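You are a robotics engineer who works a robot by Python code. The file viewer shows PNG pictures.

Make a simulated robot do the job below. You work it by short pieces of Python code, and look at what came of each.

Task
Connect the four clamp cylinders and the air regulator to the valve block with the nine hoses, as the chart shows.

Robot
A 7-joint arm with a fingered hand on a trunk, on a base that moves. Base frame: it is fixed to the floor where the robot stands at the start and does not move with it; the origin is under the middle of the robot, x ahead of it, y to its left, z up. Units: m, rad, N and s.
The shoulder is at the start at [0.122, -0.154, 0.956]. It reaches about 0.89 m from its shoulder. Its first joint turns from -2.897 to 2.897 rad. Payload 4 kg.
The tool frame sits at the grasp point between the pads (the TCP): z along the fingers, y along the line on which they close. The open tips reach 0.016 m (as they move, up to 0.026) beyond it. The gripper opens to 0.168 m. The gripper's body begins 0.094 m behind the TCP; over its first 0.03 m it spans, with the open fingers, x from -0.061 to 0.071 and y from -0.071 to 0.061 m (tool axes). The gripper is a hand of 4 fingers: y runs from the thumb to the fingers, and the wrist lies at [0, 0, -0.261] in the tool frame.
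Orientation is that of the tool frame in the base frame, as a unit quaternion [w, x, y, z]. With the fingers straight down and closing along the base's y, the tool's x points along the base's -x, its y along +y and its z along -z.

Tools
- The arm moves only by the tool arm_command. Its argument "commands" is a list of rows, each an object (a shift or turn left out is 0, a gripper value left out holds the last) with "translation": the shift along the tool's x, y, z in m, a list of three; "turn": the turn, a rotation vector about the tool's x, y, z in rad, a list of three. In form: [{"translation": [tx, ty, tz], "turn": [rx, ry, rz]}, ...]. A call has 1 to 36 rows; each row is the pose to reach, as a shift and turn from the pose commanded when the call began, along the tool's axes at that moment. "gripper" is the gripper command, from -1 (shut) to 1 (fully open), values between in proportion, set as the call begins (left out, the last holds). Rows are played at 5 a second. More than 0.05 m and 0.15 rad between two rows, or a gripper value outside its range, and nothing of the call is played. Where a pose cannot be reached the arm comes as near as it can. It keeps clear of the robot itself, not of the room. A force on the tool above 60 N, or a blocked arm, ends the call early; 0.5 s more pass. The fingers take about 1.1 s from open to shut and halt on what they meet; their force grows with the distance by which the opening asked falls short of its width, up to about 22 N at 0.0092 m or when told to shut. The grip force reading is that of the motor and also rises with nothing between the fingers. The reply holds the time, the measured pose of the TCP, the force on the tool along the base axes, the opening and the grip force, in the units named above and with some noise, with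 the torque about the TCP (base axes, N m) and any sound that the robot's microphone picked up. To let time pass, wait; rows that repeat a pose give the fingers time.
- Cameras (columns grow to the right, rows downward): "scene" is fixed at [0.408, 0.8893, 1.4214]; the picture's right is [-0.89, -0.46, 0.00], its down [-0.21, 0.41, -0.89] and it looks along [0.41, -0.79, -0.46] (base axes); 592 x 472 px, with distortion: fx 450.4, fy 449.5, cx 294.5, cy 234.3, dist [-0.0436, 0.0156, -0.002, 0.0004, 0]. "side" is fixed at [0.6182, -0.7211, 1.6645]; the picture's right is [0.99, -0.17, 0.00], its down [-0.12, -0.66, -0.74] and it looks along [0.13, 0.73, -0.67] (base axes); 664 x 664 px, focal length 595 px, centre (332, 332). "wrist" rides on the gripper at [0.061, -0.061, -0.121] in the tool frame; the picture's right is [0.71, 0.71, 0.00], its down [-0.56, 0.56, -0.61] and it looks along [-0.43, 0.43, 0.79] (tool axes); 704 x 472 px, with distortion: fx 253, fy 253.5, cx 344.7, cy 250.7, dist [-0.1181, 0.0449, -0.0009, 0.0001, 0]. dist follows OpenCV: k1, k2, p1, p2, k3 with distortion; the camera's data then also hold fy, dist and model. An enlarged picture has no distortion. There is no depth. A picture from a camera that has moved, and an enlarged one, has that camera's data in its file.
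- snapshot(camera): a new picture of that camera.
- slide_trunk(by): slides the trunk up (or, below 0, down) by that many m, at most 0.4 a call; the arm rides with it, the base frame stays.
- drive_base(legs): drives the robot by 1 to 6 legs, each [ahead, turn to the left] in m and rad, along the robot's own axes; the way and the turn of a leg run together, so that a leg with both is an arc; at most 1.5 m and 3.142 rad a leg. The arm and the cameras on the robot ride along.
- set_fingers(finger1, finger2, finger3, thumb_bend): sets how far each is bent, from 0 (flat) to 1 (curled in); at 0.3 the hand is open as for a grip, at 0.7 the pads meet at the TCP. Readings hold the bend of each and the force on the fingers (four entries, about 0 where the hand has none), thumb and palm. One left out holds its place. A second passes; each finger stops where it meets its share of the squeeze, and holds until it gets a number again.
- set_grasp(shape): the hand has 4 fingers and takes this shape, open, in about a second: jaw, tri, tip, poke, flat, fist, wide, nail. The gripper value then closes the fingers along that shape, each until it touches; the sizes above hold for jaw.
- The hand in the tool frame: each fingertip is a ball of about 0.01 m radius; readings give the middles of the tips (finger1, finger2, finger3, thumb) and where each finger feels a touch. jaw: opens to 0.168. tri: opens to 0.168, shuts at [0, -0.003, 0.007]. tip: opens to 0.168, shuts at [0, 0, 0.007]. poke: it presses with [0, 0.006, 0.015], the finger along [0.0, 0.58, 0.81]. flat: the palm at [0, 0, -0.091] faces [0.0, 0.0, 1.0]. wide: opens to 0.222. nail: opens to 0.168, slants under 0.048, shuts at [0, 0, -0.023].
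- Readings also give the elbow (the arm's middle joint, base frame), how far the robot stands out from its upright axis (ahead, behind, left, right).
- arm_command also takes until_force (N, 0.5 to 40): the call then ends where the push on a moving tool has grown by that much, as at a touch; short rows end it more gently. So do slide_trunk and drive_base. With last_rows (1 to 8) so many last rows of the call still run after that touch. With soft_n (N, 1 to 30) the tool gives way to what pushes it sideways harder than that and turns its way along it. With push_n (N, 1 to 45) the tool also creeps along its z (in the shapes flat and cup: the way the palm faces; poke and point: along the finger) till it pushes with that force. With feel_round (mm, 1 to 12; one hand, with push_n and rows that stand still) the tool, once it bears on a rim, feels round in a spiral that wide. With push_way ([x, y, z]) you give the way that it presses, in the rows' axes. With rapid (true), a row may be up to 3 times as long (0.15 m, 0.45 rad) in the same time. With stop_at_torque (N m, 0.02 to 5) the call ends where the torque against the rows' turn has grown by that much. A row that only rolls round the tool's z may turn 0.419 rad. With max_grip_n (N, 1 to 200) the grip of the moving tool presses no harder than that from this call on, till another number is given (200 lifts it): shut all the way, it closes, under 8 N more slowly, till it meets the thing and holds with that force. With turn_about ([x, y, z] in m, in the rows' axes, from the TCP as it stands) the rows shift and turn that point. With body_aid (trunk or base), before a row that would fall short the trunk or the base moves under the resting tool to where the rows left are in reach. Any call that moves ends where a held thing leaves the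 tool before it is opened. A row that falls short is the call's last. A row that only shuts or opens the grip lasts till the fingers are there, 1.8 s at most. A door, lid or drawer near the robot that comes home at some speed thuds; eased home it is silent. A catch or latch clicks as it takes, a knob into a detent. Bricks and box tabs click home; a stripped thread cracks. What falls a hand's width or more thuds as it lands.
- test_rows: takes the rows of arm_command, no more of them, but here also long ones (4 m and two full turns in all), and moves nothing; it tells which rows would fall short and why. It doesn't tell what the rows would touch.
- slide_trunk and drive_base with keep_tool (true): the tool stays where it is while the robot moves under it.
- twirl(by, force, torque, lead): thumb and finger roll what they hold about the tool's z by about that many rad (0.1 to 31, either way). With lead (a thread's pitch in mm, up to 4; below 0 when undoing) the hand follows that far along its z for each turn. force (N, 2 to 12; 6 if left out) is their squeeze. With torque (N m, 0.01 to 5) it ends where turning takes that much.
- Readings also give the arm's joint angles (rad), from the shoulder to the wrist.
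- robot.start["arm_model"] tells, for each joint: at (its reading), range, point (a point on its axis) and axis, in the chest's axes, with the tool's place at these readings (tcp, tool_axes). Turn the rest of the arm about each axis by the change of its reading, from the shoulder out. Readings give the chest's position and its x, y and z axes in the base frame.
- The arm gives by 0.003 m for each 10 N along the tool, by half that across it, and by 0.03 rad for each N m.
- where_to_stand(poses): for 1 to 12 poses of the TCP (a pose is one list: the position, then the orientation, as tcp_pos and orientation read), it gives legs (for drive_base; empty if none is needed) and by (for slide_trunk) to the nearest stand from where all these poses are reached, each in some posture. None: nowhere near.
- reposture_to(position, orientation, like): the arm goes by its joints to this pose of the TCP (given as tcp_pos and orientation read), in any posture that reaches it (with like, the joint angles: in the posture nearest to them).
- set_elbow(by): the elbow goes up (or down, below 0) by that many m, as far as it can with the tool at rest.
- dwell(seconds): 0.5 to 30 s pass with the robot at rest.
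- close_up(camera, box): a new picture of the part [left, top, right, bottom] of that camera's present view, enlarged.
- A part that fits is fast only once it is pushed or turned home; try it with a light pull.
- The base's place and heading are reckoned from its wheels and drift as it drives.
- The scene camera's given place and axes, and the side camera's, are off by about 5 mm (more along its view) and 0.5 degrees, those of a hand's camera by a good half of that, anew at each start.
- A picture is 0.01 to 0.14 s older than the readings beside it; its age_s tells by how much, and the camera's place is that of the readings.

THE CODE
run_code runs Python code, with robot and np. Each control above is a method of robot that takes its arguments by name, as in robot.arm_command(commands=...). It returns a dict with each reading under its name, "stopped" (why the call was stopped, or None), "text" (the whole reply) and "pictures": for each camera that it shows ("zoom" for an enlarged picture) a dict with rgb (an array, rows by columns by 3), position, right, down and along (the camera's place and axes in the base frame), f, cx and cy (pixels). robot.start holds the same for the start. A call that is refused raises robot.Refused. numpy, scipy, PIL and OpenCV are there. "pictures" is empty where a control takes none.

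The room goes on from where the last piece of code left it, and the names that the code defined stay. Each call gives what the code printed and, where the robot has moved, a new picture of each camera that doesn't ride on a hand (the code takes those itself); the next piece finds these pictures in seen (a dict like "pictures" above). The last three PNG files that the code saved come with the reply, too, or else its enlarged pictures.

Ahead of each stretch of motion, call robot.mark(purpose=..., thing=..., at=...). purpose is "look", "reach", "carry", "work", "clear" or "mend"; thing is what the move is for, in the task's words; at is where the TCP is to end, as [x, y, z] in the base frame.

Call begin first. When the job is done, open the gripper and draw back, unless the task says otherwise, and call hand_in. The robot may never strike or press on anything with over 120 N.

Request:
begin()

```text
The code runs in /workdir/runs/start0.
time: 0.0
tcp_pos: [0.4076, -0.2919, 0.9863]
orientation: [0.0, 0.0, 1.0, 0.0]
ft_force: [-0.7, 0.5, -0.2]
moment: [0.0, 0.0, 0.02]
grip_width: 0.1681
finger_force: 0.1
shape: jaw
bend: [0.3, 0.3, 0.3, 0.3]
finger forces: [0.0, 0.0, 0.0, 0.0, 0.0, 0.1]
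fingertips: [[0.0932, 0.0008, 0.0077], [0.0003, 0.0933, 0.0074], [-0.0927, 0.0002, 0.0065], [-0.0001, -0.0927, 0.0064]]
joint angles: [1.185, -0.74, -0.016, 1.883, 0.0, 1.272, -2.018]
elbow: [0.1522, -0.1658, 1.2987]
trunk travel left (down, up): [-0.519, 0.071]
robot x, y, heading: [0.001, -0.0021, 0.003]
stands out: [0.513, 0.255, 0.267, 0.395]
chest position: [0.0002, 0.0002, 1.0356]
chest axes: [[1.0, 0.0, 0.0], [0.0, 1.0, 0.0001], [0.0, -0.0001, 1.0]]
at 0 s; pictures: scene, side
```

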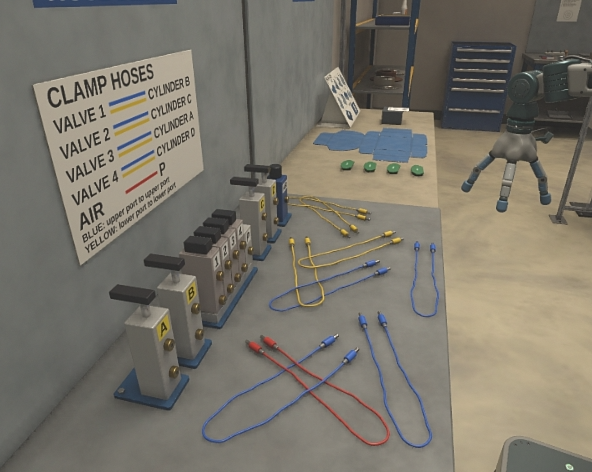

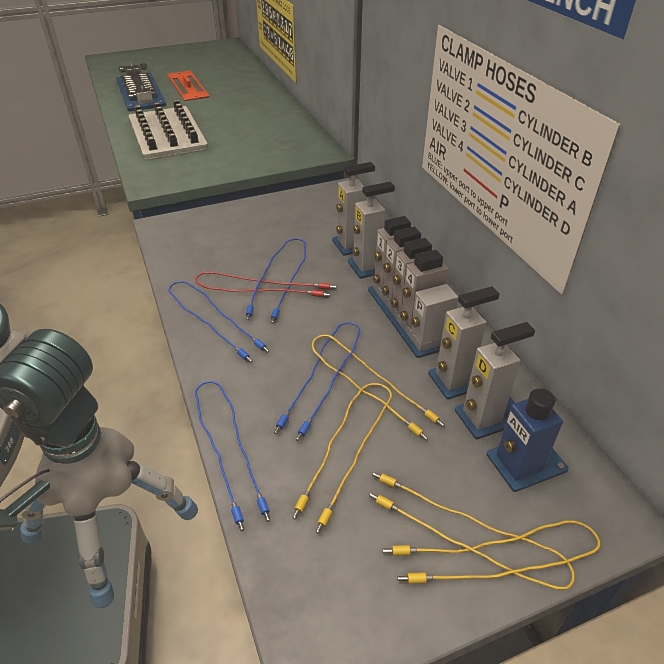

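```python
import json
print({k:v for k,v in robot.start.items() if k not in('pictures',)})
for k,p in robot.start['pictures'].items():
    print(k,{a:b for a,b in p.items() if a!='rgb'})
r=robot.close_up(camera='side',box=[310,140,590,500])
print({a:b for a,b in r['pictures']['zoom'].items() if a!='rgb'}, r['pictures']['zoom']['rgb'].shape)
r=robot.close_up(camera='scene',box=[90,150,330,420])
r=robot.close_up(camera='scene',box=[20,40,220,270])
```

```text
{'stopped': None, 'text': 'time: 0.0\ntcp_pos: [0.4076, -0.2919, 0.9863]\norientation: [0.0, 0.0, 1.0, 0.0]\nft_force: [-0.7, 0.5, -0.2]\nmoment: [0.0, 0.0, 0.02]\ngrip_width: 0.1681\nfinger_force: 0.1\nshape: jaw\nbend: [0.3, 0.3, 0.3, 0.3]\nfinger forces: [0.0, 0.0, 0.0, 0.0, 0.0, 0.1]\nfingertips: [[0.0932, 0.0008, 0.0077], [0.0003, 0.0933, 0.0074], [-0.0927, 0.0002, 0.0065], [-0.0001, -0.0927, 0.0064]]\njoint angles: [1.185, -0.74, -0.016, 1.883, 0.0, 1.272, -2.018]\nelbow: [0.1522, -0.1658, 1.2987]\ntrunk travel left (down, up): [-0.519, 0.071]\nrobot x, y, heading: [0.001, -0.0021, 0.003]\nstands out: [0.513, 0.255, 0.267, 0.395]\nchest position: [0.0002, 0.0002, 1.0356]\nchest axes: [[1.0, 0.0, 0.0], [0.0, 1.0, 0.0001], [0.0, -0.0001, 1.0]]', 'time': 0.0, 'tcp_pos': [0.4076, -0.2919, 0.9863], 'orientation': [0.0, 0.0, 1.0, 0.0], 'ft_force': [-0.7, 0.5, -0.2], 'moment': [0.0, 0.0, 0.02], 'grip_width': 0.1681, 'finger_force': 0.1, 'shape': 'jaw', 'bend': [0.3, 0.3, 0.3, 0.3], 'finger forces': [0.0, 0.0, 0.0, 0.0, 0.0, 0.1], 'fingertips': [[0.0932, 0.0008, 0.0077], [0.0003, 0.0933, 0.0074], [-0.0927, 0.0002, 0.0065], [-0.0001, -0.0927, 0.0064]], 'joint angles': [1.185, -0.74, -0.016, 1.883, 0.0, 1.272, -2.018], 'elbow': [0.1522, -0.1658, 1.2987], 'trunk travel left (down, up)': [-0.519, 0.071], 'robot x, y, heading':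 [0.001, -0.0021, 0.003], 'stands out': [0.513, 0.255, 0.267, 0.395], 'chest position': [0.0002, 0.0002, 1.0356], 'chest axes': [[1.0, 0.0, 0.0], [0.0, 1.0, 0.0001], [0.0, -0.0001, 1.0]], 'arm_model': {'at': [1.1856, -0.73932, -0.01536, 1.88408, -0.00017, 1.27304, -2.01725], 'range': [[-2.86234, 2.86234], [-2.35619, 2.35619], [-1.46608, 2.05949], [0.03491, 2.56563], [-1.46608, 1.46608], [-2.00713, 2.00713], [-3.00197, 3.00197]], 'point': [[0.06, 0.0, -0.1597], [0.1224, -0.1538, -0.0797], [0.1224, -0.1538, 0.0001], [0.1512, -0.1675, 0.2629], [0.3431, -0.2594, 0.2352], [0.4077, -0.2903, 0.2132], [0.4077, -0.2903, 0.1432]], 'axis': [[0.0, -0.0001, -1.0], [0.0, -0.0001, -1.0], [0.4317, 0.902, -0.0001], [0.4317, 0.902, -0.0001], [-0.2647, 0.1266, -0.956], [0.4315, 0.9021, 0.0], [0.0, 0.0, -1.0]], 'slides': [False, False, False, False, False, False, False], 'tcp': [0.4077, -0.2903, -0.0476], 'tool_axes': [[-1.0, -0.0002, 0.0], [-0.0002, 1.0, 0.0], [0.0, 0.0, -1.0]]}}
scene {'position': array([0.408 , 0.8893, 1.4214]), 'right': array([-0.8887, -0.4585,  0.    ]), 'down': array([-0.2124,  0.4117, -0.8862]), 'along': array([ 0.4063, -0.7876, -0.4632]), 'f': 450.4, 'cx': 294.5, 'cy': 234.3, 'fy': 449.5, 'dist': array([-0.0436,  0.0156, -0.002 ,  0.0004,  0.    ]), 'model': 'radial', 'age_s': 0.053}
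wrist {'position': array([ 0.3469, -0.3515,  1.1065]), 'right': array([-0.7072,  0.707 ,  0.0016]), 'down': array([0.5582, 0.5572, 0.6148]), 'along': array([ 0.4338,  0.4357, -0.7887]), 'f': 253.0, 'cx': 344.7, 'cy': 250.7, 'fy': 253.5, 'dist': array([-1.181e-01,  4.490e-02, -9.000e-04,  1.000e-04,  0.000e+00]), 'model': 'radial', 'age_s': 0.044}
side {'position': array([ 0.6182, -0.7211,  1.6645]), 'right': array([ 0.9851, -0.1722,  0.    ]), 'down': array([-0.1155, -0.6605, -0.7419]), 'along': array([ 0.1278,  0.7308, -0.6705]), 'f': 594.7, 'cx': 332.0, 'cy': 332.0, 'age_s': 0.036}
{'position': array([ 0.6182, -0.7211,  1.6645]), 'right': array([ 0.9851, -0.1722,  0.    ]), 'down': array([-0.1155, -0.6605, -0.7419]), 'along': array([ 0.1278,  0.7308, -0.6705]), 'f': 1096.8, 'cx': 114.4, 'cy': 354.1, 'age_s': 0.036} (664, 664, 3)
at 0 s; pictures: 002_zoom.png, 003_zoom.png, 004_zoom.png
```

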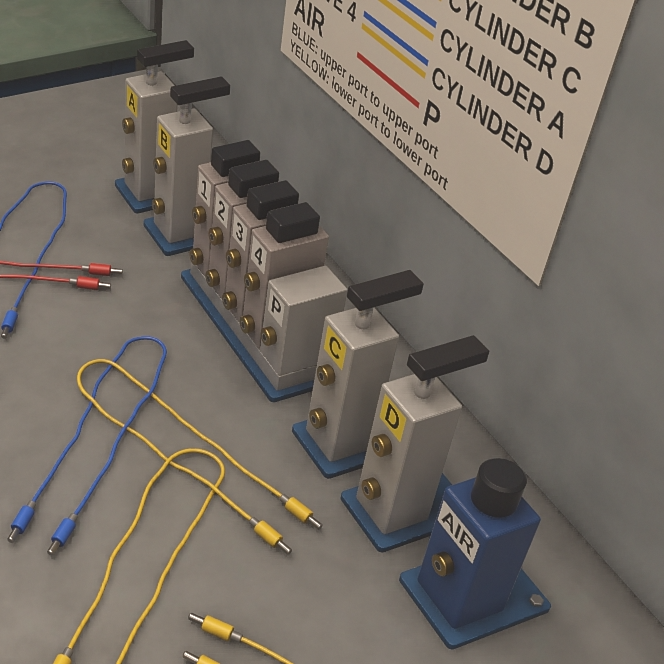

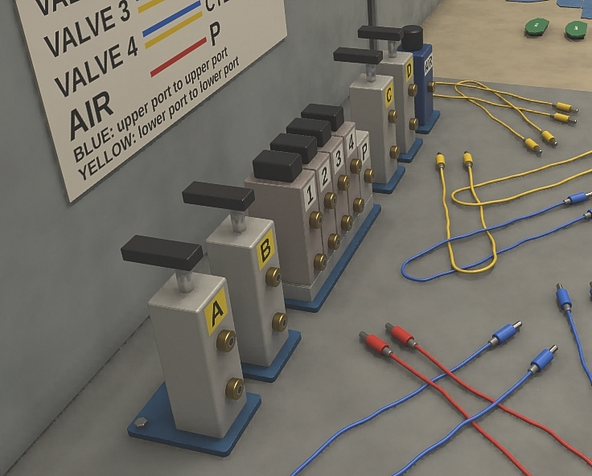

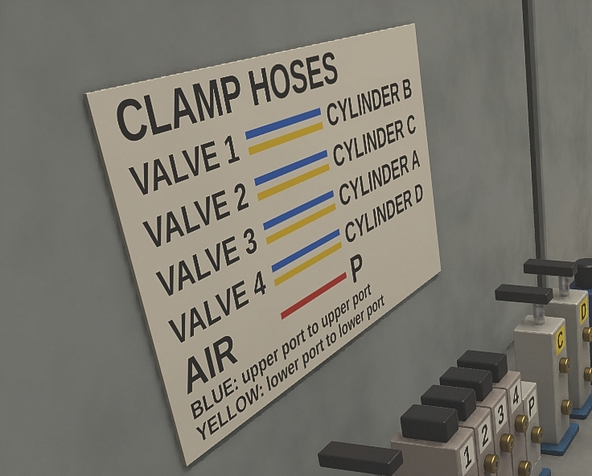

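```python
import numpy as np, cv2
from PIL import Image, ImageDraw
from scipy.spatial.transform import Rotation as Rot
from scipy.optimize import least_squares
np.set_printoptions(precision=4,suppress=True,linewidth=160)
def camR(p): 
    M=np.array([p['right'],p['down'],p['along']],float)
    u,s,vt=np.linalg.svd(M); return u@vt
def K(p): return np.array([[p['f'],0,p['cx']],[0,p.get('fy',p['f']),p['cy']],[0,0,1.]])
def D(p): return np.array(p.get('dist',np.zeros(5)),float) if p.get('dist') is not None else np.zeros(5)
def proj(p,X):
    X=np.atleast_2d(np.array(X,float)); Xc=(X-p['position'])@camR(p).T
    uv,_=cv2.projectPoints(Xc,np.zeros(3),np.zeros(3),K(p),D(p)); return uv[:,0,:].squeeze()
def ray(p,uv):
    n=cv2.undistortPointsIter(np.array([[uv]],float),K(p),D(p),None,None,(3,100,1e-10))[0,0]
    d=camR(p).T@np.array([n[0],n[1],1]); return np.array(p['position'],float),d/np.linalg.norm(d)
def tri(*obs):
    A=np.zeros((3,3));b=np.zeros(3);rs=[ray(p,uv) for p,uv in obs]
    for o,d in rs:
        M=np.eye(3)-np.outer(d,d);A+=M;b+=M@o
    X=np.linalg.solve(A,b)
    return X,[round(float(np.linalg.norm(np.cross(X-o,d))),4) for o,d in rs]
def onz(p,uv,z):
    o,d=ray(p,uv);return o+d*(z-o[2])/d[2]
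def zoom(cam,box):
    return robot.close_up(camera=cam,box=[float(b) for b in box])['pictures']['zoom']
def save(p,name,s=1):
    im=Image.fromarray(p['rgb'] if isinstance(p,dict) else p)
    if s!=1: im=im.resize((int(im.width*s),int(im.height*s)),Image.BICUBIC)
    im.save(name)
Z={}
Z['s1']=zoom('side',[320,160,430,270])
Z['s2']=zoom('side',[355,225,465,335])
Z['s3']=zoom('side',[420,345,540,465])
for k in Z: print(k,Z[k]['rgb'].shape,Z[k]['f'],Z[k]['cx'],Z[k]['cy'])
```

```text
s1 (664, 664, 3) 3589.7 72.4 1038.3
s2 (664, 664, 3) 3589.7 -138.8 645.9
s3 (664, 664, 3) 3290.5 -486.9 -71.9
at 0 s; pictures: 005_zoom.png, 006_zoom.png, 007_zoom.png
```

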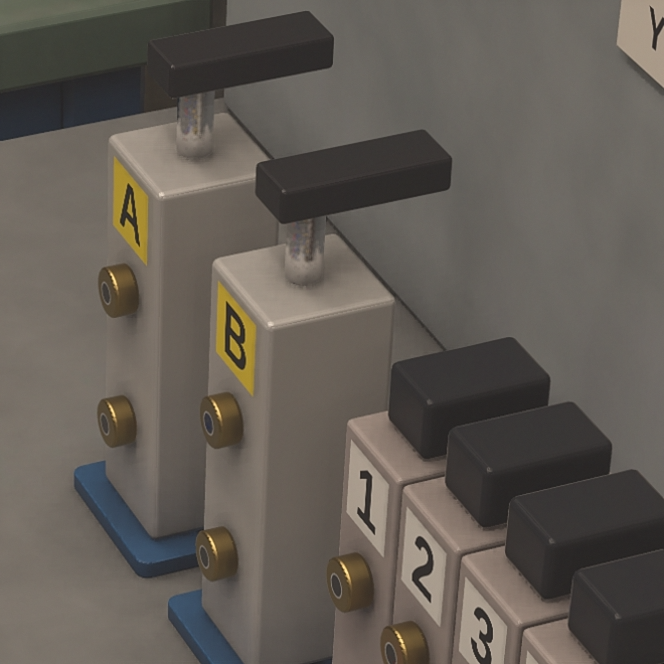

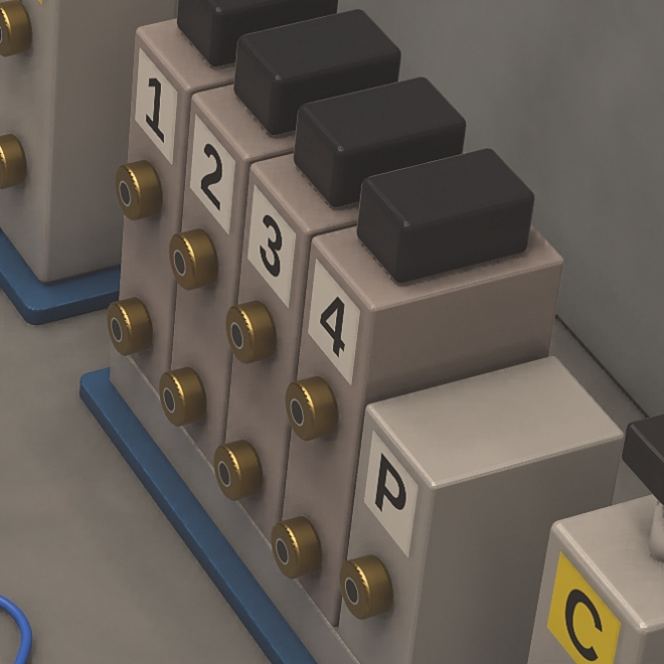

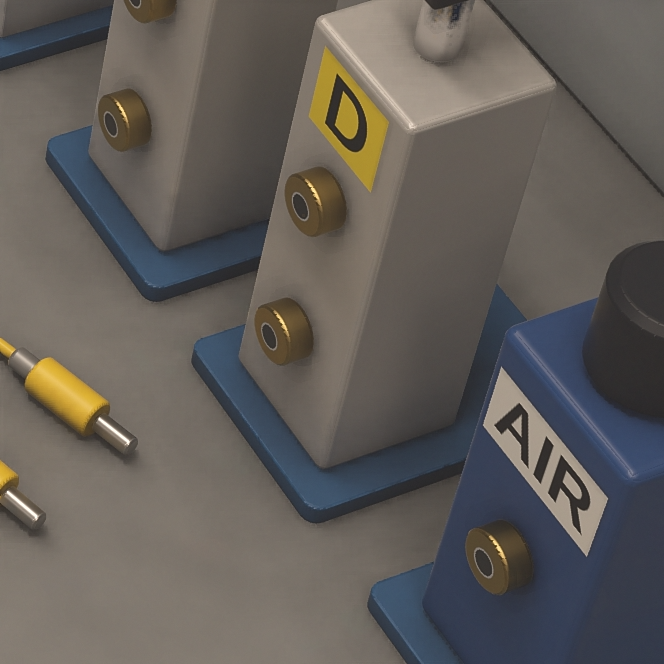

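```python
Z['c1']=zoom('scene',[110,270,240,410])
Z['c2']=zoom('scene',[170,215,280,315])
Z['c3']=zoom('scene',[220,160,320,260])
for k in Z: print(k,Z[k]['rgb'].shape,Z[k]['f'],Z[k]['cx'],Z[k]['cy'])
```

```text
s1 (664, 664, 3) 3589.7 72.4 1038.3
s2 (664, 664, 3) 3589.7 -138.8 645.9
s3 (664, 664, 3) 3290.5 -486.9 -71.9
c1 (476, 592, 3) 1498.7 698.3 -119.5
c2 (476, 592, 3) 2128.4 626.1 91.4
c3 (476, 592, 3) 2137.2 412.5 353.6
at 0 s; pictures: 008_zoom.png, 009_zoom.png, 010_zoom.png
```

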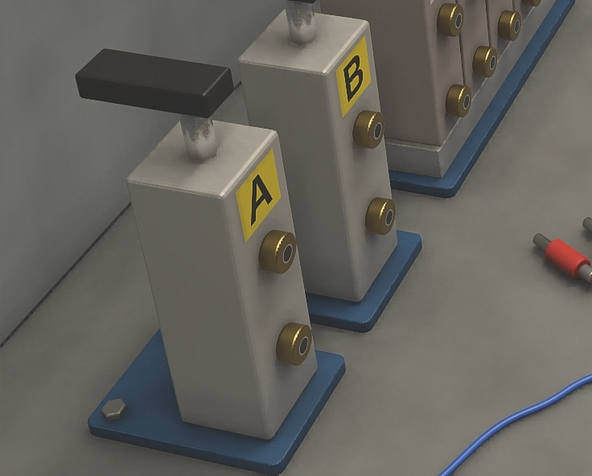

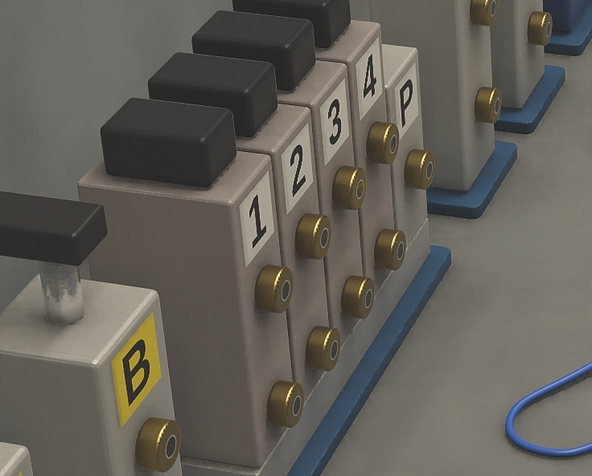

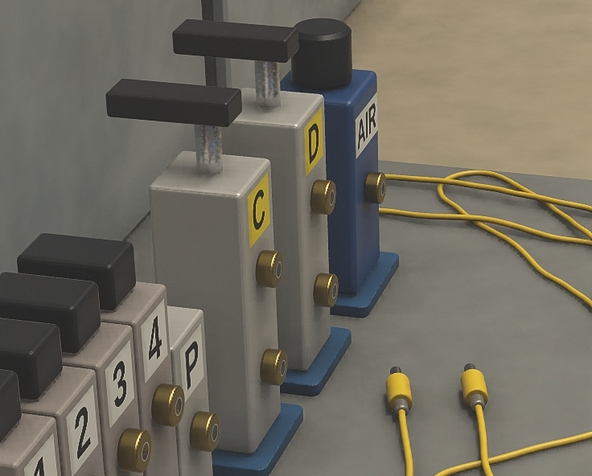

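```python
Z['s4']=zoom('side',[400,310,510,420])
ports_px={
'Au':(('s1',(106,293)),('c1',(287,253))),
'Al':(('s1',(104,423)),('c1',(303,346))),
'Bu':(('s1',(210,422)),('c1',(378,130))),
'Bl':(('s1',(205,556)),('c1',(389,217))),
'1u':(('s2',(126,193)),('c2',(285,291))),
'1l':(('s2',(116,329)),('c2',(297,405))),
'2u':(('s2',(181,262)),('c2',(324,237))),
'2l':(('s2',(170,400)),('c2',(334,350))),
'3u':(('s2',(237,335)),('c2',(360,189))),
'3l':(('s2',(225,473)),('c2',(369,298))),
'4u':(('s2',(297,412)),('c2',(393,144))),
'4l':(('s2',(282,551)),('c2',(401,250))),
'P':(('s2',(352,591)),('c2',(429,170))),
'Cl':(('s3',(111,124)),('c3',(282,368))),
'Du':(('s3',(301,206)),('c3',(331,197))),
'Dl':(('s3',(269,336)),('c3',(334,290))),
'AIR':(('s3',(484,563)),('c3',(382,188))),
}
P0={}
for k,v in ports_px.items():
    X,e=tri(*[(Z[a],b) for a,b in v]);P0[k]=X;print(k,X,e)
Z['sp1']=zoom('side',[230,260,350,380])
Z['sp2']=zoom('side',[220,410,350,540])
```

```text
Au [0.8388 0.4916 0.9375] [0.0061, 0.0061]
Al [0.8382 0.4919 0.8783] [0.0061, 0.0061]
Bu [0.8606 0.3945 0.9371] [0.0059, 0.0059]
Bl [0.8602 0.3946 0.8777] [0.0057, 0.0057]
1u [0.8847 0.2864 0.9358] [0.005, 0.005]
1l [0.8839 0.286  0.877 ] [0.0048, 0.0048]
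2u [0.8943 0.2433 0.936 ] [0.0047, 0.0047]
2l [0.8938 0.2432 0.8764] [0.0047, 0.0047]
3u [0.9034 0.2008 0.9356] [0.0043, 0.0043]
3l [0.903  0.2004 0.8765] [0.0045, 0.0045]
4u [0.9129 0.158  0.9353] [0.0039, 0.0039]
4l [0.9123 0.1575 0.8762] [0.004, 0.004]
P [0.9227 0.1131 0.8955] [0.0036, 0.0036]
Cl [0.9464 0.0062 0.8751] [0.0029, 0.0029]
Du [ 0.9684 -0.0913  0.9343] [0.0021, 0.0021]
Dl [ 0.9677 -0.0915  0.8751] [0.0021, 0.0021]
AIR [ 0.9919 -0.1986  0.894 ] [0.0013, 0.0013]
at 0 s; pictures: 011_zoom.png, 012_zoom.png, 013_zoom.png
```

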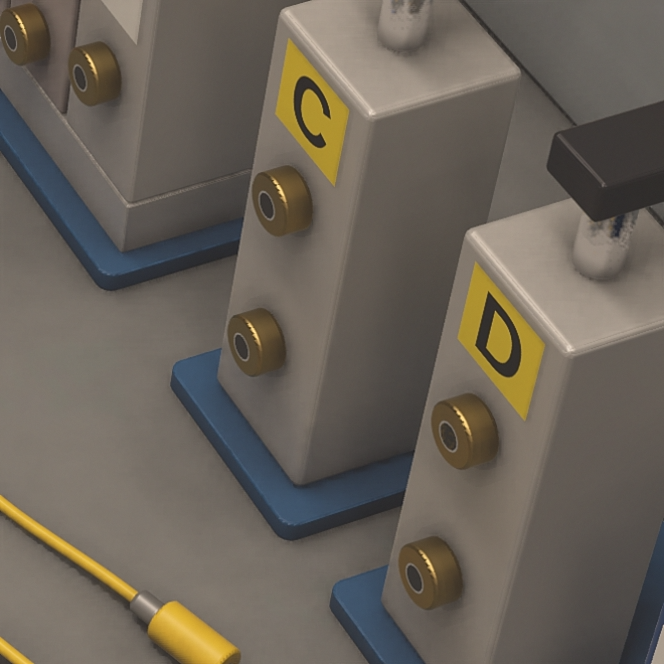

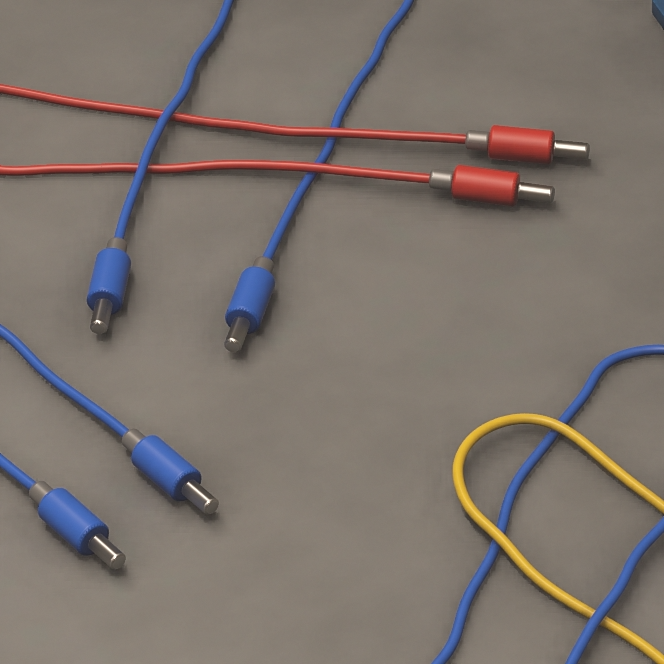

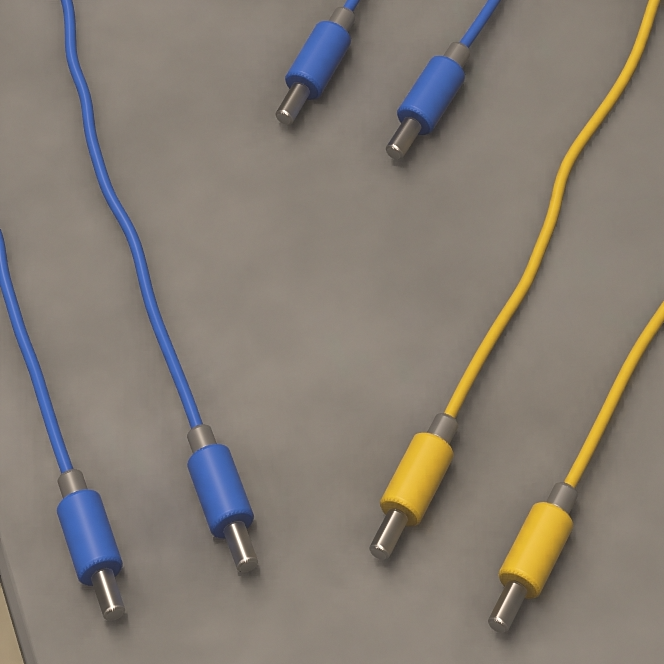

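```python
Z['sp3']=zoom('side',[355,455,495,595])
Z['sp4']=zoom('side',[350,350,460,460])
Z['cp1']=zoom('scene',[240,295,400,395])
```

```text
at 0 s; pictures: 014_zoom.png, 015_zoom.png, 016_zoom.png
```

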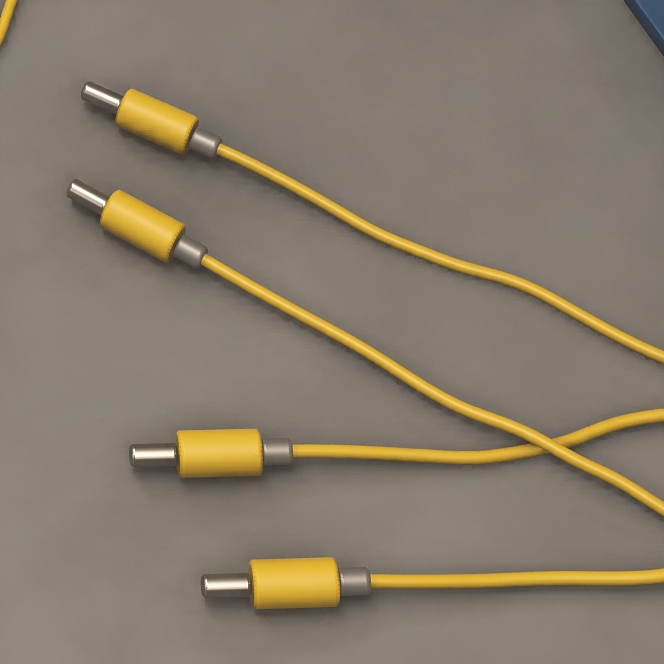

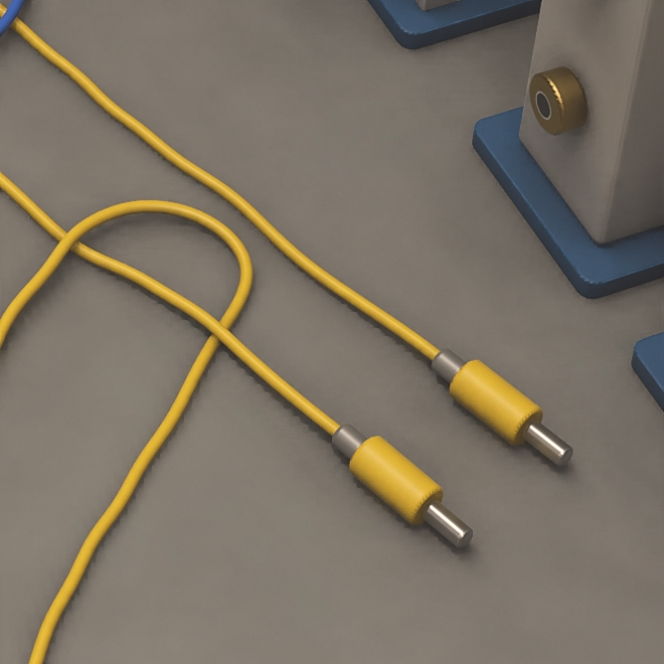

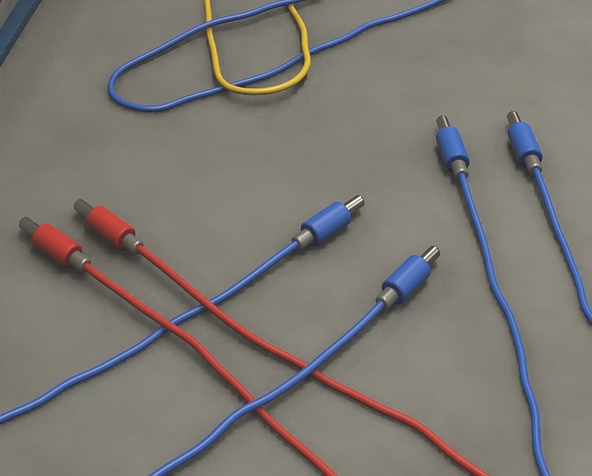

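```python
Z['cp2']=zoom('scene',[345,215,450,295])
Z['cp3']=zoom('scene',[280,185,385,265])
Z['ch']=zoom('scene',[450,100,580,220])
```

```text
at 0 s; pictures: 017_zoom.png, 018_zoom.png, 019_zoom.png
```

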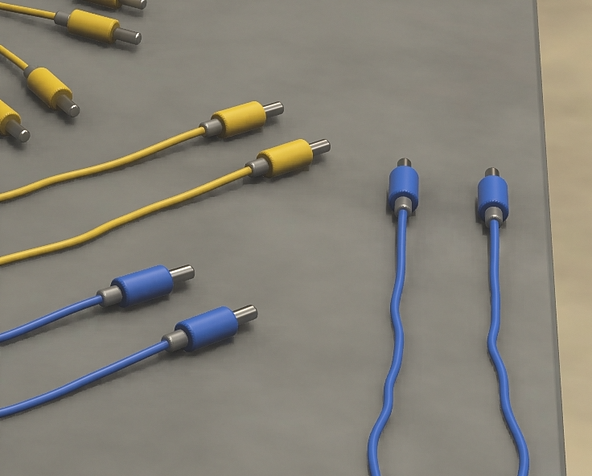

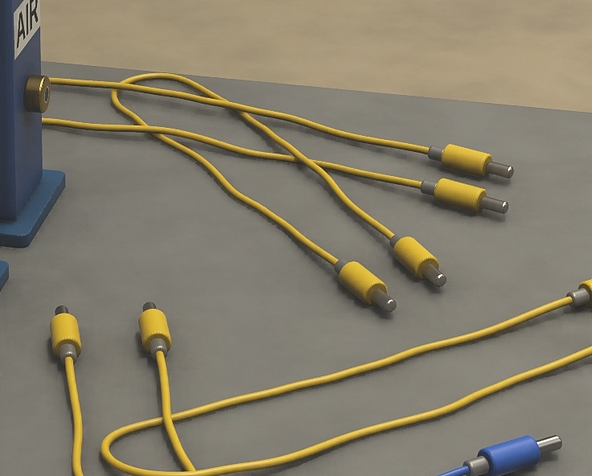

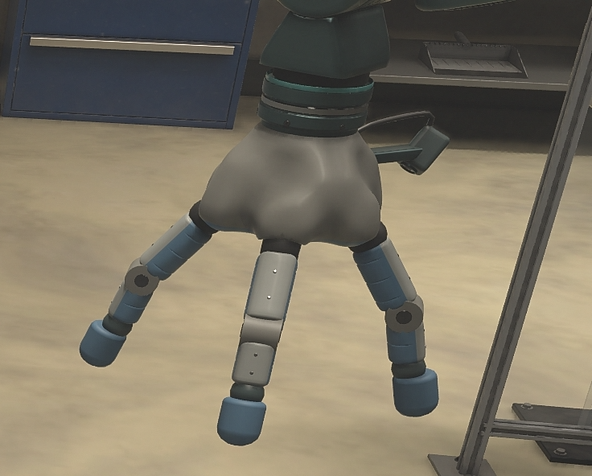

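```python
Z['sh']=zoom('side',[0,410,220,630])
w0=robot.snapshot(camera='wrist')['pictures']['wrist']; save(w0,'w0.png',1.5)
save(Z['sh'],'sh.png')
Z['sall']=zoom('side',[150,200,620,620]); save(Z['sall'],'sall.png',1.6)
```

```text
at 0 s; pictures: w0.png, sh.png, sall.png
```

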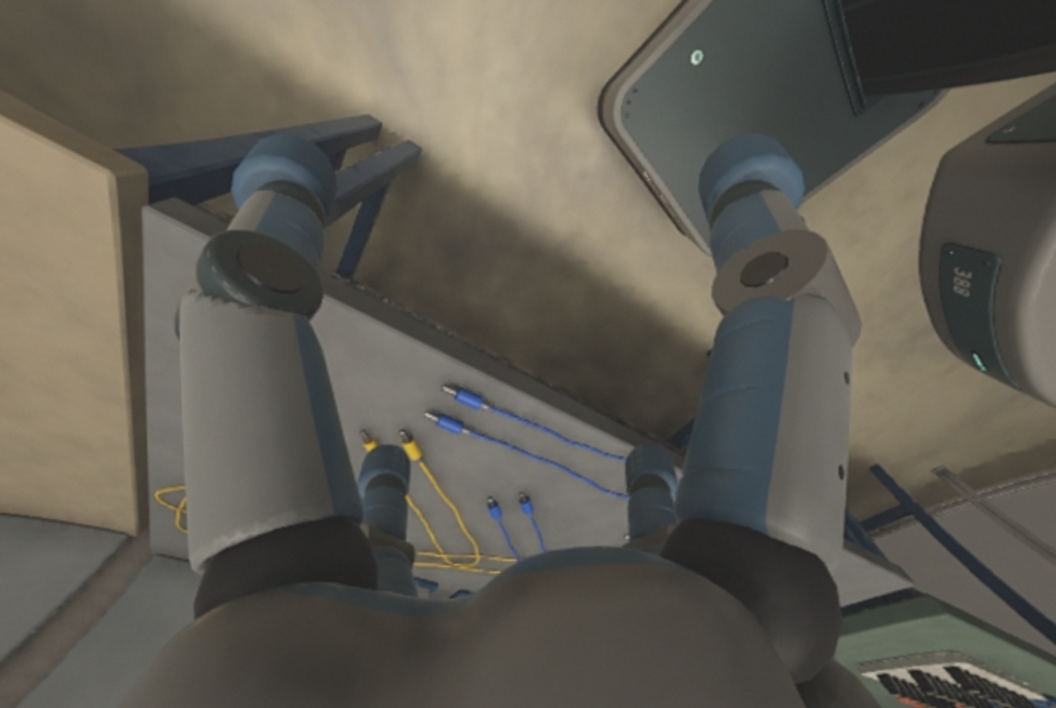

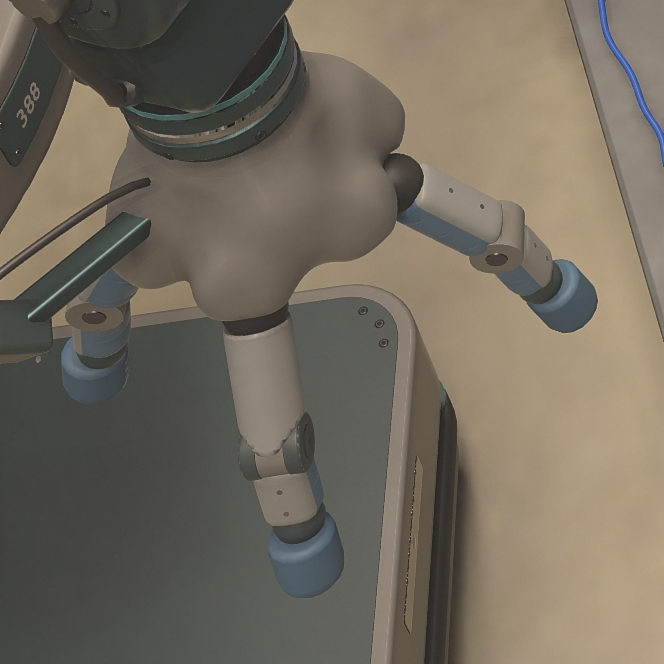

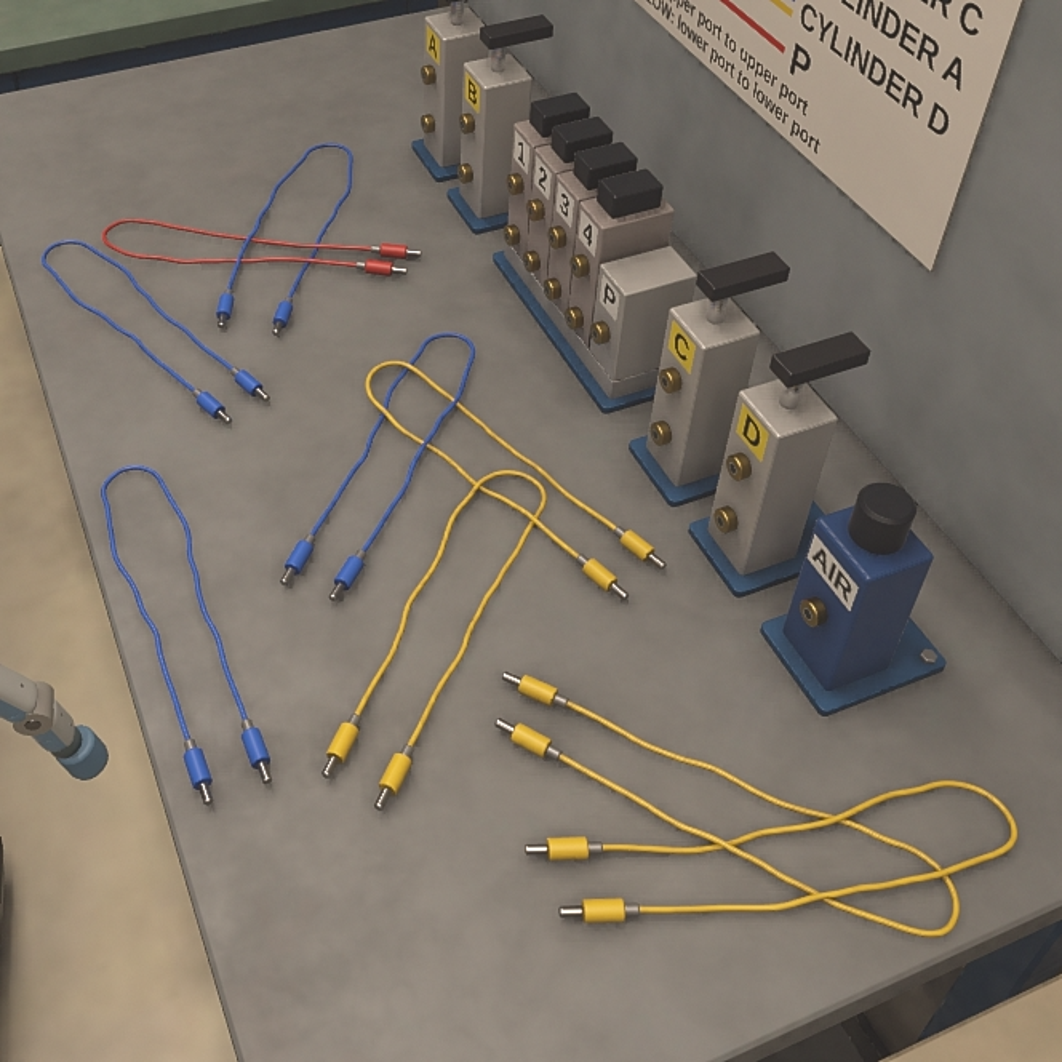

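```python
plug_px={
'R1':(('sp1',(588,151),(521,143),(467,138)),('cp1',(26,223),(57,243),(87,264))),
'R2':(('sp1',(553,194),(485,185),(431,179)),('cp1',(80,205),(110,227),(140,247))),
'B1a':(('sp1',(99,325),(109,279),(119,241)),('cp1',(436,251),(407,275),(383,301))),
'B1b':(('sp1',(233,344),(250,298),(266,261)),('cp1',(361,201),(327,221),(299,241))),
'B2a':(('sp1',(211,506),(166,467),(127,435)),('cp1',(442,119),(451,146),(461,172))),
'B2b':(('sp1',(118,561),(73,520),(35,489)),('cp1',(513,115),(523,141),(535,166))),
'B3a':(('sp2',(285,117),(318,59),(345,12)),('cp2',(254,312),(206,328),(167,343))),
'B3b':(('sp2',(396,152),(431,95),(460,47)),('cp2',(191,271),(142,285),(102,298))),
'B4a':(('sp2',(114,612),(89,535),(70,475)),('cp2',(492,171),(493,195),(494,218))),
'B4b':(('sp2',(247,566),(220,489),(199,429)),('cp2',(404,161),(403,185),(403,207))),
'Y1a':(('sp2',(380,551),(416,477),(446,418)),('cp2',(327,145),(286,156),(250,170))),
'Y1b':(('sp2',(499,622),(536,549),(565,488)),('cp2',(281,107),(239,118),(205,130))),
'Y2a':(('sp4',(566,455),(496,402),(438,357)),('cp3',(62,309),(66,332),(69,354))),
'Y2b':(('sp4',(465,537),(396,480),(338,434)),('cp3',(149,305),(154,328),(159,349))),
'Y3a':(('sp3',(84,90),(157,121),(218,148)),('cp3',(390,305),(362,283),(339,264))),
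'Y3b':(('sp3',(71,188),(142,226),(203,258)),('cp3',(439,280),(415,257),(394,239))),
'Y4a':(('sp3',(131,455),(219,453),(292,451)),('cp3',(504,207),(459,196),(423,187))),
'Y4b':(('sp3',(202,586),(294,583),(371,580)),('cp3',(509,172),(466,161),(430,152))),
}
ports_px['Cu']=(('s4',(266,205)),('c3',(278,270)))
for k,(a,b) in plug_px.items():
    X=[tri((Z[a[0]],a[i]),(Z[b[0]],b[i])) for i in (1,2,3)]
    print(k,X[1],np.linalg.norm(X[0][0]-X[1][0]).round(4),np.linalg.norm(X[2][0]-X[1][0]).round(4))
def Rq(q): return Rot.from_quat([q[1],q[2],q[3],q[0]]).as_matrix()
def qR(R):
    q=Rot.from_matrix(R).as_quat(); return [float(q[3]),float(q[0]),float(q[1]),float(q[2])]
s=robot.start
tips=np.array(s['fingertips'])@Rq(s['orientation']).T+s['tcp_pos']
def mark_img(p,pts,name,s=1,r=3):
    im=Image.fromarray(p['rgb']).resize((int(p['rgb'].shape[1]*s),int(p['rgb'].shape[0]*s)),Image.BICUBIC);d=ImageDraw.Draw(im)
    for X in np.atleast_2d(pts):
        u,v=(proj(p,X)+.5)*s-.5; d.ellipse([u-r,v-r,u+r,v+r],outline=(255,0,0))
    im.save(name)
mark_img(Z['sh'],tips,'a.png');mark_img(Z['ch'],tips,'b.png');mark_img(w0,tips,'c.png',1.5)
print(proj(Z['sh'],tips),proj(Z['ch'],tips))
```

```text
R1 (array([0.7814, 0.3376, 0.8348]), [0.0044, 0.0044]) 0.0269 0.0227
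R2 (array([0.763 , 0.3139, 0.8342]), [0.004, 0.004]) 0.0271 0.0225
B1a (array([0.6095, 0.2793, 0.8366]), [0.0031, 0.0031]) 0.0258 0.023
B1b (array([0.6623, 0.2593, 0.8355]), [0.0035, 0.0035]) 0.0261 0.0221
B2a (array([0.6238, 0.1703, 0.8353]), [0.0018, 0.0018]) 0.0264 0.0232
B2b (array([0.5888, 0.148 , 0.8356]), [0.0014, 0.0014]) 0.0263 0.0223
B3a (array([ 0.6467, -0.0352,  0.8333]), [0.0013, 0.0013]) 0.0272 0.0226
B3b (array([ 0.6834, -0.0576,  0.8329]), [0.0013, 0.0013]) 0.027 0.0228
B4a (array([ 0.559 , -0.2087,  0.8353]), [0.0003, 0.0003]) 0.0269 0.0224
B4b (array([ 0.5996, -0.1995,  0.8349]), [0.0002, 0.0002]) 0.0274 0.0226
Y1a (array([ 0.659 , -0.2051,  0.8335]), [0.0005, 0.0005]) 0.0268 0.0233
Y1b (array([ 0.6917, -0.2353,  0.8327]), [0.0004, 0.0004]) 0.0266 0.0227
Y2a (array([ 0.9135, -0.0705,  0.8326]), [0.0019, 0.0019]) 0.0265 0.0231
Y2b (array([ 0.8765, -0.0935,  0.8326]), [0.0014, 0.0014]) 0.0267 0.0227
Y3a (array([ 0.8042, -0.1864,  0.8314]), [0.0008, 0.0008]) 0.0274 0.0229
Y3b (array([ 0.7899, -0.2253,  0.8316]), [0.0002, 0.0002]) 0.0272 0.0228
Y4a (array([ 0.795 , -0.3072,  0.8305]), [0.0, 0.0]) 0.0274 0.0226
Y4b (array([ 0.8068, -0.3516,  0.8307]), [0.0002, 0.0002]) 0.0273 0.023
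[[ 90.8063 399.052 ]
 [346.0003 178.5757]
 [551.8029 328.1959]
 [299.7281 585.0455]] [[425.5014 413.3968]
 [251.9739 439.3943]
 [114.1017 359.8791]
 [275.4471 337.7786]]
at 0 s; pictures: a.png, b.png, c.png
```

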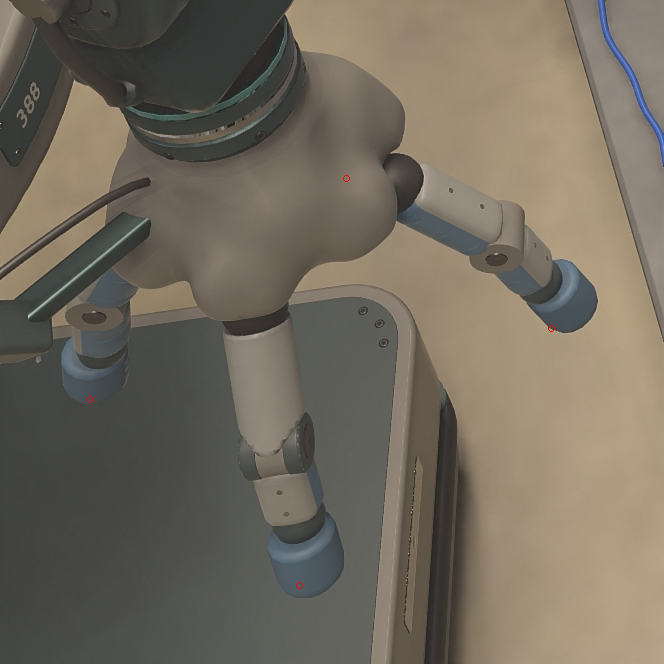

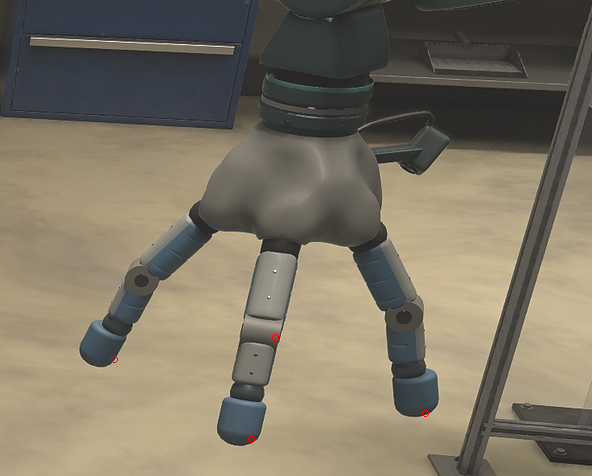

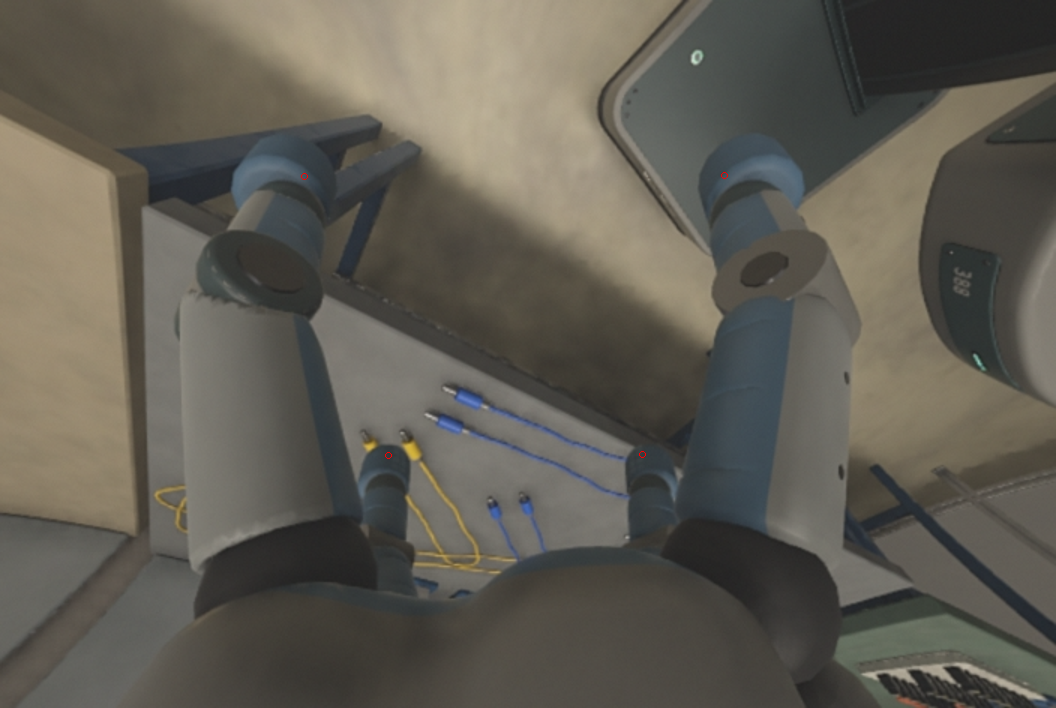

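```python
def corr(p,c):
    # c: [rotvec in cam axes(3), shift in cam axes(3)]
    R=camR(p); q=dict(p); R2=Rot.from_rotvec(c[:3]).as_matrix()@R
    q['right'],q['down'],q['along']=R2; q['position']=np.array(p['position'])+R.T@c[3:6]; return q
def camof(name): return {'s':0,'c':1,'w':2}[name[0]]
Z['w0']=w0
def unsc(uv,s): return ((uv[0]+.5)/s-.5,(uv[1]+.5)/s-.5)
def fproj(p,X):
    Xc=(np.atleast_2d(X)-p['position'])@np.array([p['right'],p['down'],p['along']]).T
    x=Xc[:,0]/Xc[:,2];y=Xc[:,1]/Xc[:,2];k1,k2,p1,p2,k3=D(p);r2=x*x+y*y;g=1+k1*r2+k2*r2**2+k3*r2**3
    return np.c_[p['f']*(x*g+2*p1*x*y+p2*(r2+2*x*x))+p['cx'],p.get('fy',p['f'])*(y*g+p1*(r2+2*y*y)+2*p2*x*y)+p['cy']].squeeze()
pn=list(ports_px); gn=list(plug_px)
wobs={'B4a':(468,399),'B4b':(449,424),'Y1a':(413,450),'B3a':(527,508),'B3b':(495,511)}
R0=Rq(s['orientation']);t0=np.array([0.4077,-0.2910,0.9870])
dirs={'1':(1,0),'2':(0,1),'3':(-1,0),'t':(0,-1)}
padobs=[('sh','1',(95,371)),('sh','3',(563,296)),('sh','t',(305,556)),('ch','1',(415,392)),('ch','2',(241,421)),('ch','3',(102,343)),
 ('w0','t',unsc((283,182),1.5)),('w0','1',unsc((751,180),1.5)),('w0','3',unsc((385,468),1.5)),('w0','2',unsc((651,468),1.5))]
discobs=[('sh','1',-1,(94,317)),('sh','3',-1,(497,259)),('ch','1',1,(404,317)),('ch','3',1,(142,281)),('w0','1',-1,unsc((765,268),1.5))]
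def unpack(x):
    C=x[:18].reshape(3,6); g=x[18:32]; pv=x[32:32+len(pn)]; pl=x[32+len(pn):].reshape(-1,3); return C,g,pv,pl
def portpos(g,v,k):
    a,u=g[0],g[1]; z={'u':g[2],'l':g[3]}.get(k[-1],g[4])
    return np.array([u*np.cos(a)-v*np.sin(a),u*np.sin(a)+v*np.cos(a),z])
def res(x):
    C,g,pv,pl=unpack(x); cams={k:corr(p,C[camof(k)]) for k,p in Z.items()}; r=[]
    for i,sg in enumerate([(.5,5,5,8),(.5,5,5,8),(.3,3,3,4)]):
        r+=list(C[i,:3]/np.radians(sg[0]))+list(C[i,3:]/np.array(sg[1:])*1000)
    for k,v in zip(pn,pv):
        for a,b in ports_px[k]: r+=list((fproj(cams[a],portpos(g,v,k))-b)/1.0)
    for k,(px,py,yaw) in zip(gn,pl):
        c=np.array([px,py,g[5]]);d=np.array([np.cos(yaw),np.sin(yaw),0])
        X=np.array([c+d*g[6],c,c-d*g[7]])
        for o in plug_px[k]: r+=list(((fproj(cams[o[0]],X)-np.array(o[1:]))/np.array([[3],[1.5],[3]])).ravel())
        if k in wobs: r+=list((fproj(cams['w0'],c)-unsc(wobs[k],1.5))/0.8)
    for a,f,uv in padobs:
        X=t0+R0@np.array([dirs[f][0]*g[8],dirs[f][1]*g[8],g[9]]); r+=list((fproj(cams[a],X)-uv)/3)
    for a,f,sg,uv in discobs:
        X=t0+R0@np.array([dirs[f][0]*g[10],sg*g[12],g[11]]); r+=list((fproj(cams[a],X)-uv)/2)
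    r+=[(g[9]-0.0)/0.004,(g[12]-0.011)/0.003,g[13]]
    return np.array(r)
pl0=[]
for k,(a,b) in plug_px.items():
    X=[tri((Z[a[0]],a[i]),(Z[b[0]],b[i]))[0] for i in (1,2,3)]; d=X[0]-X[2]; pl0.append([X[1][0],X[1][1],np.arctan2(d[1],d[0])])
P0['Cu']=P0['Cl']+[0,0,.06]
x0=np.r_[np.zeros(18),[.218,.925,.936,.876,.895,.833,.027,.023,.097,0,.083,-.035,.011,0],[P0[k]@[-.217,.976,0] for k in pn],np.ravel(pl0)]
sol=least_squares(res,x0,x_scale=0.01); C,g,pv,pl=unpack(sol.x)
cov=np.linalg.inv(sol.jac.T@sol.jac);sd=np.sqrt(np.diag(cov))
print('rms',np.sqrt(np.mean(sol.fun**2)));print(C);print(sd[:18].reshape(3,6));print(g);print(sd[18:32])
for k,v in zip(pn,pv): print(k,round(v,4),portpos(g,v,k))
for k,q in zip(gn,pl): print(k,q[:2],round(np.degrees(q[2]),1))
print(sol.fun[-35:])
```

```text
rms 0.5026701996066557
[[ 0.0055  0.0004  0.0054 -0.0055  0.0012  0.0003]
 [ 0.0006 -0.0028 -0.0091  0.0009 -0.0013 -0.0066]
 [ 0.0027  0.0034 -0.0001  0.0001 -0.0012  0.0014]]
[[0.0011 0.0024 0.0024 0.0025 0.0021 0.0036]
 [0.001  0.0025 0.0018 0.0037 0.0025 0.0057]
 [0.0026 0.0036 0.004  0.0009 0.0015 0.0019]]
[ 0.2147  0.9204  0.9336  0.8739  0.8937  0.8297  0.0271  0.0228  0.094  -0.0015  0.0758 -0.0515  0.0093  0.    ]
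[0.0027 0.0029 0.0025 0.0027 0.0026 0.0027 0.0003 0.0003 0.0007 0.0024 0.0006 0.0026 0.0012 1.    ]
Au 0.2997 [0.8354 0.4889 0.9336]
Al 0.3002 [0.8353 0.4894 0.8739]
Bu 0.1998 [0.8567 0.3913 0.9336]
Bl 0.1998 [0.8567 0.3914 0.8739]
1u 0.0885 [0.8805 0.2826 0.9336]
1l 0.0883 [0.8805 0.2825 0.8739]
2u 0.0443 [0.8899 0.2394 0.9336]
2l 0.0442 [0.8899 0.2393 0.8739]
3u 0.0007 [0.8992 0.1969 0.9336]
3l 0.0004 [0.8992 0.1966 0.8739]
4u -0.0432 [0.9085 0.154  0.9336]
4l -0.0434 [0.9086 0.1537 0.8739]
P -0.0893 [0.9183 0.1089 0.8937]
Cl -0.1988 [0.9417 0.0019 0.8739]
Du -0.2984 [ 0.9629 -0.0955  0.9336]
Dl -0.2985 [ 0.9629 -0.0955  0.8739]
AIR -0.4082 [ 0.9863 -0.2027  0.8937]
Cu -0.1984 [0.9416 0.0023 0.9336]
R1 [0.778  0.3338] -17.9
R2 [0.7594 0.3096] -19.7
B1a [0.6054 0.2751] -102.9
B1b [0.6585 0.2548] -110.4
B2a [0.619  0.1653] -57.6
B2b [0.5838 0.1428] -57.5
B3a [ 0.6418 -0.0404] -121.3
B3b [ 0.6786 -0.0626] -124.2
B4a [ 0.5534 -0.2133] -77.5
B4b [ 0.5941 -0.2042] -77.8
Y1a [ 0.6539 -0.2096] -121.8
Y1b [ 0.6865 -0.2399] -123.3
Y2a [ 0.9091 -0.0743] -58.0
Y2b [ 0.8718 -0.0976] -58.5
Y3a [ 0.7991 -0.1912] 142.7
Y3b [ 0.7847 -0.23  ] 138.3
Y4a [ 0.7896 -0.3121] 171.9
Y4b [ 0.8014 -0.3562] 172.3
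[-0.0278 -0.646  -0.596  -1.0099  0.1394  1.0837  0.416   0.5225  0.2573  0.0135 -0.055  -0.2804 -0.174   0.1949  1.0241 -0.1282 -0.9992  0.1024 -0.1234
  1.1188 -0.0636  1.1     0.1173 -0.3258 -0.4181 -0.0004 -0.4168  0.0774 -0.0094 -0.0949  0.2476 -0.6134 -0.3813 -0.578   0.    ]
at 0 s; pictures: none, as the robot has not moved
```

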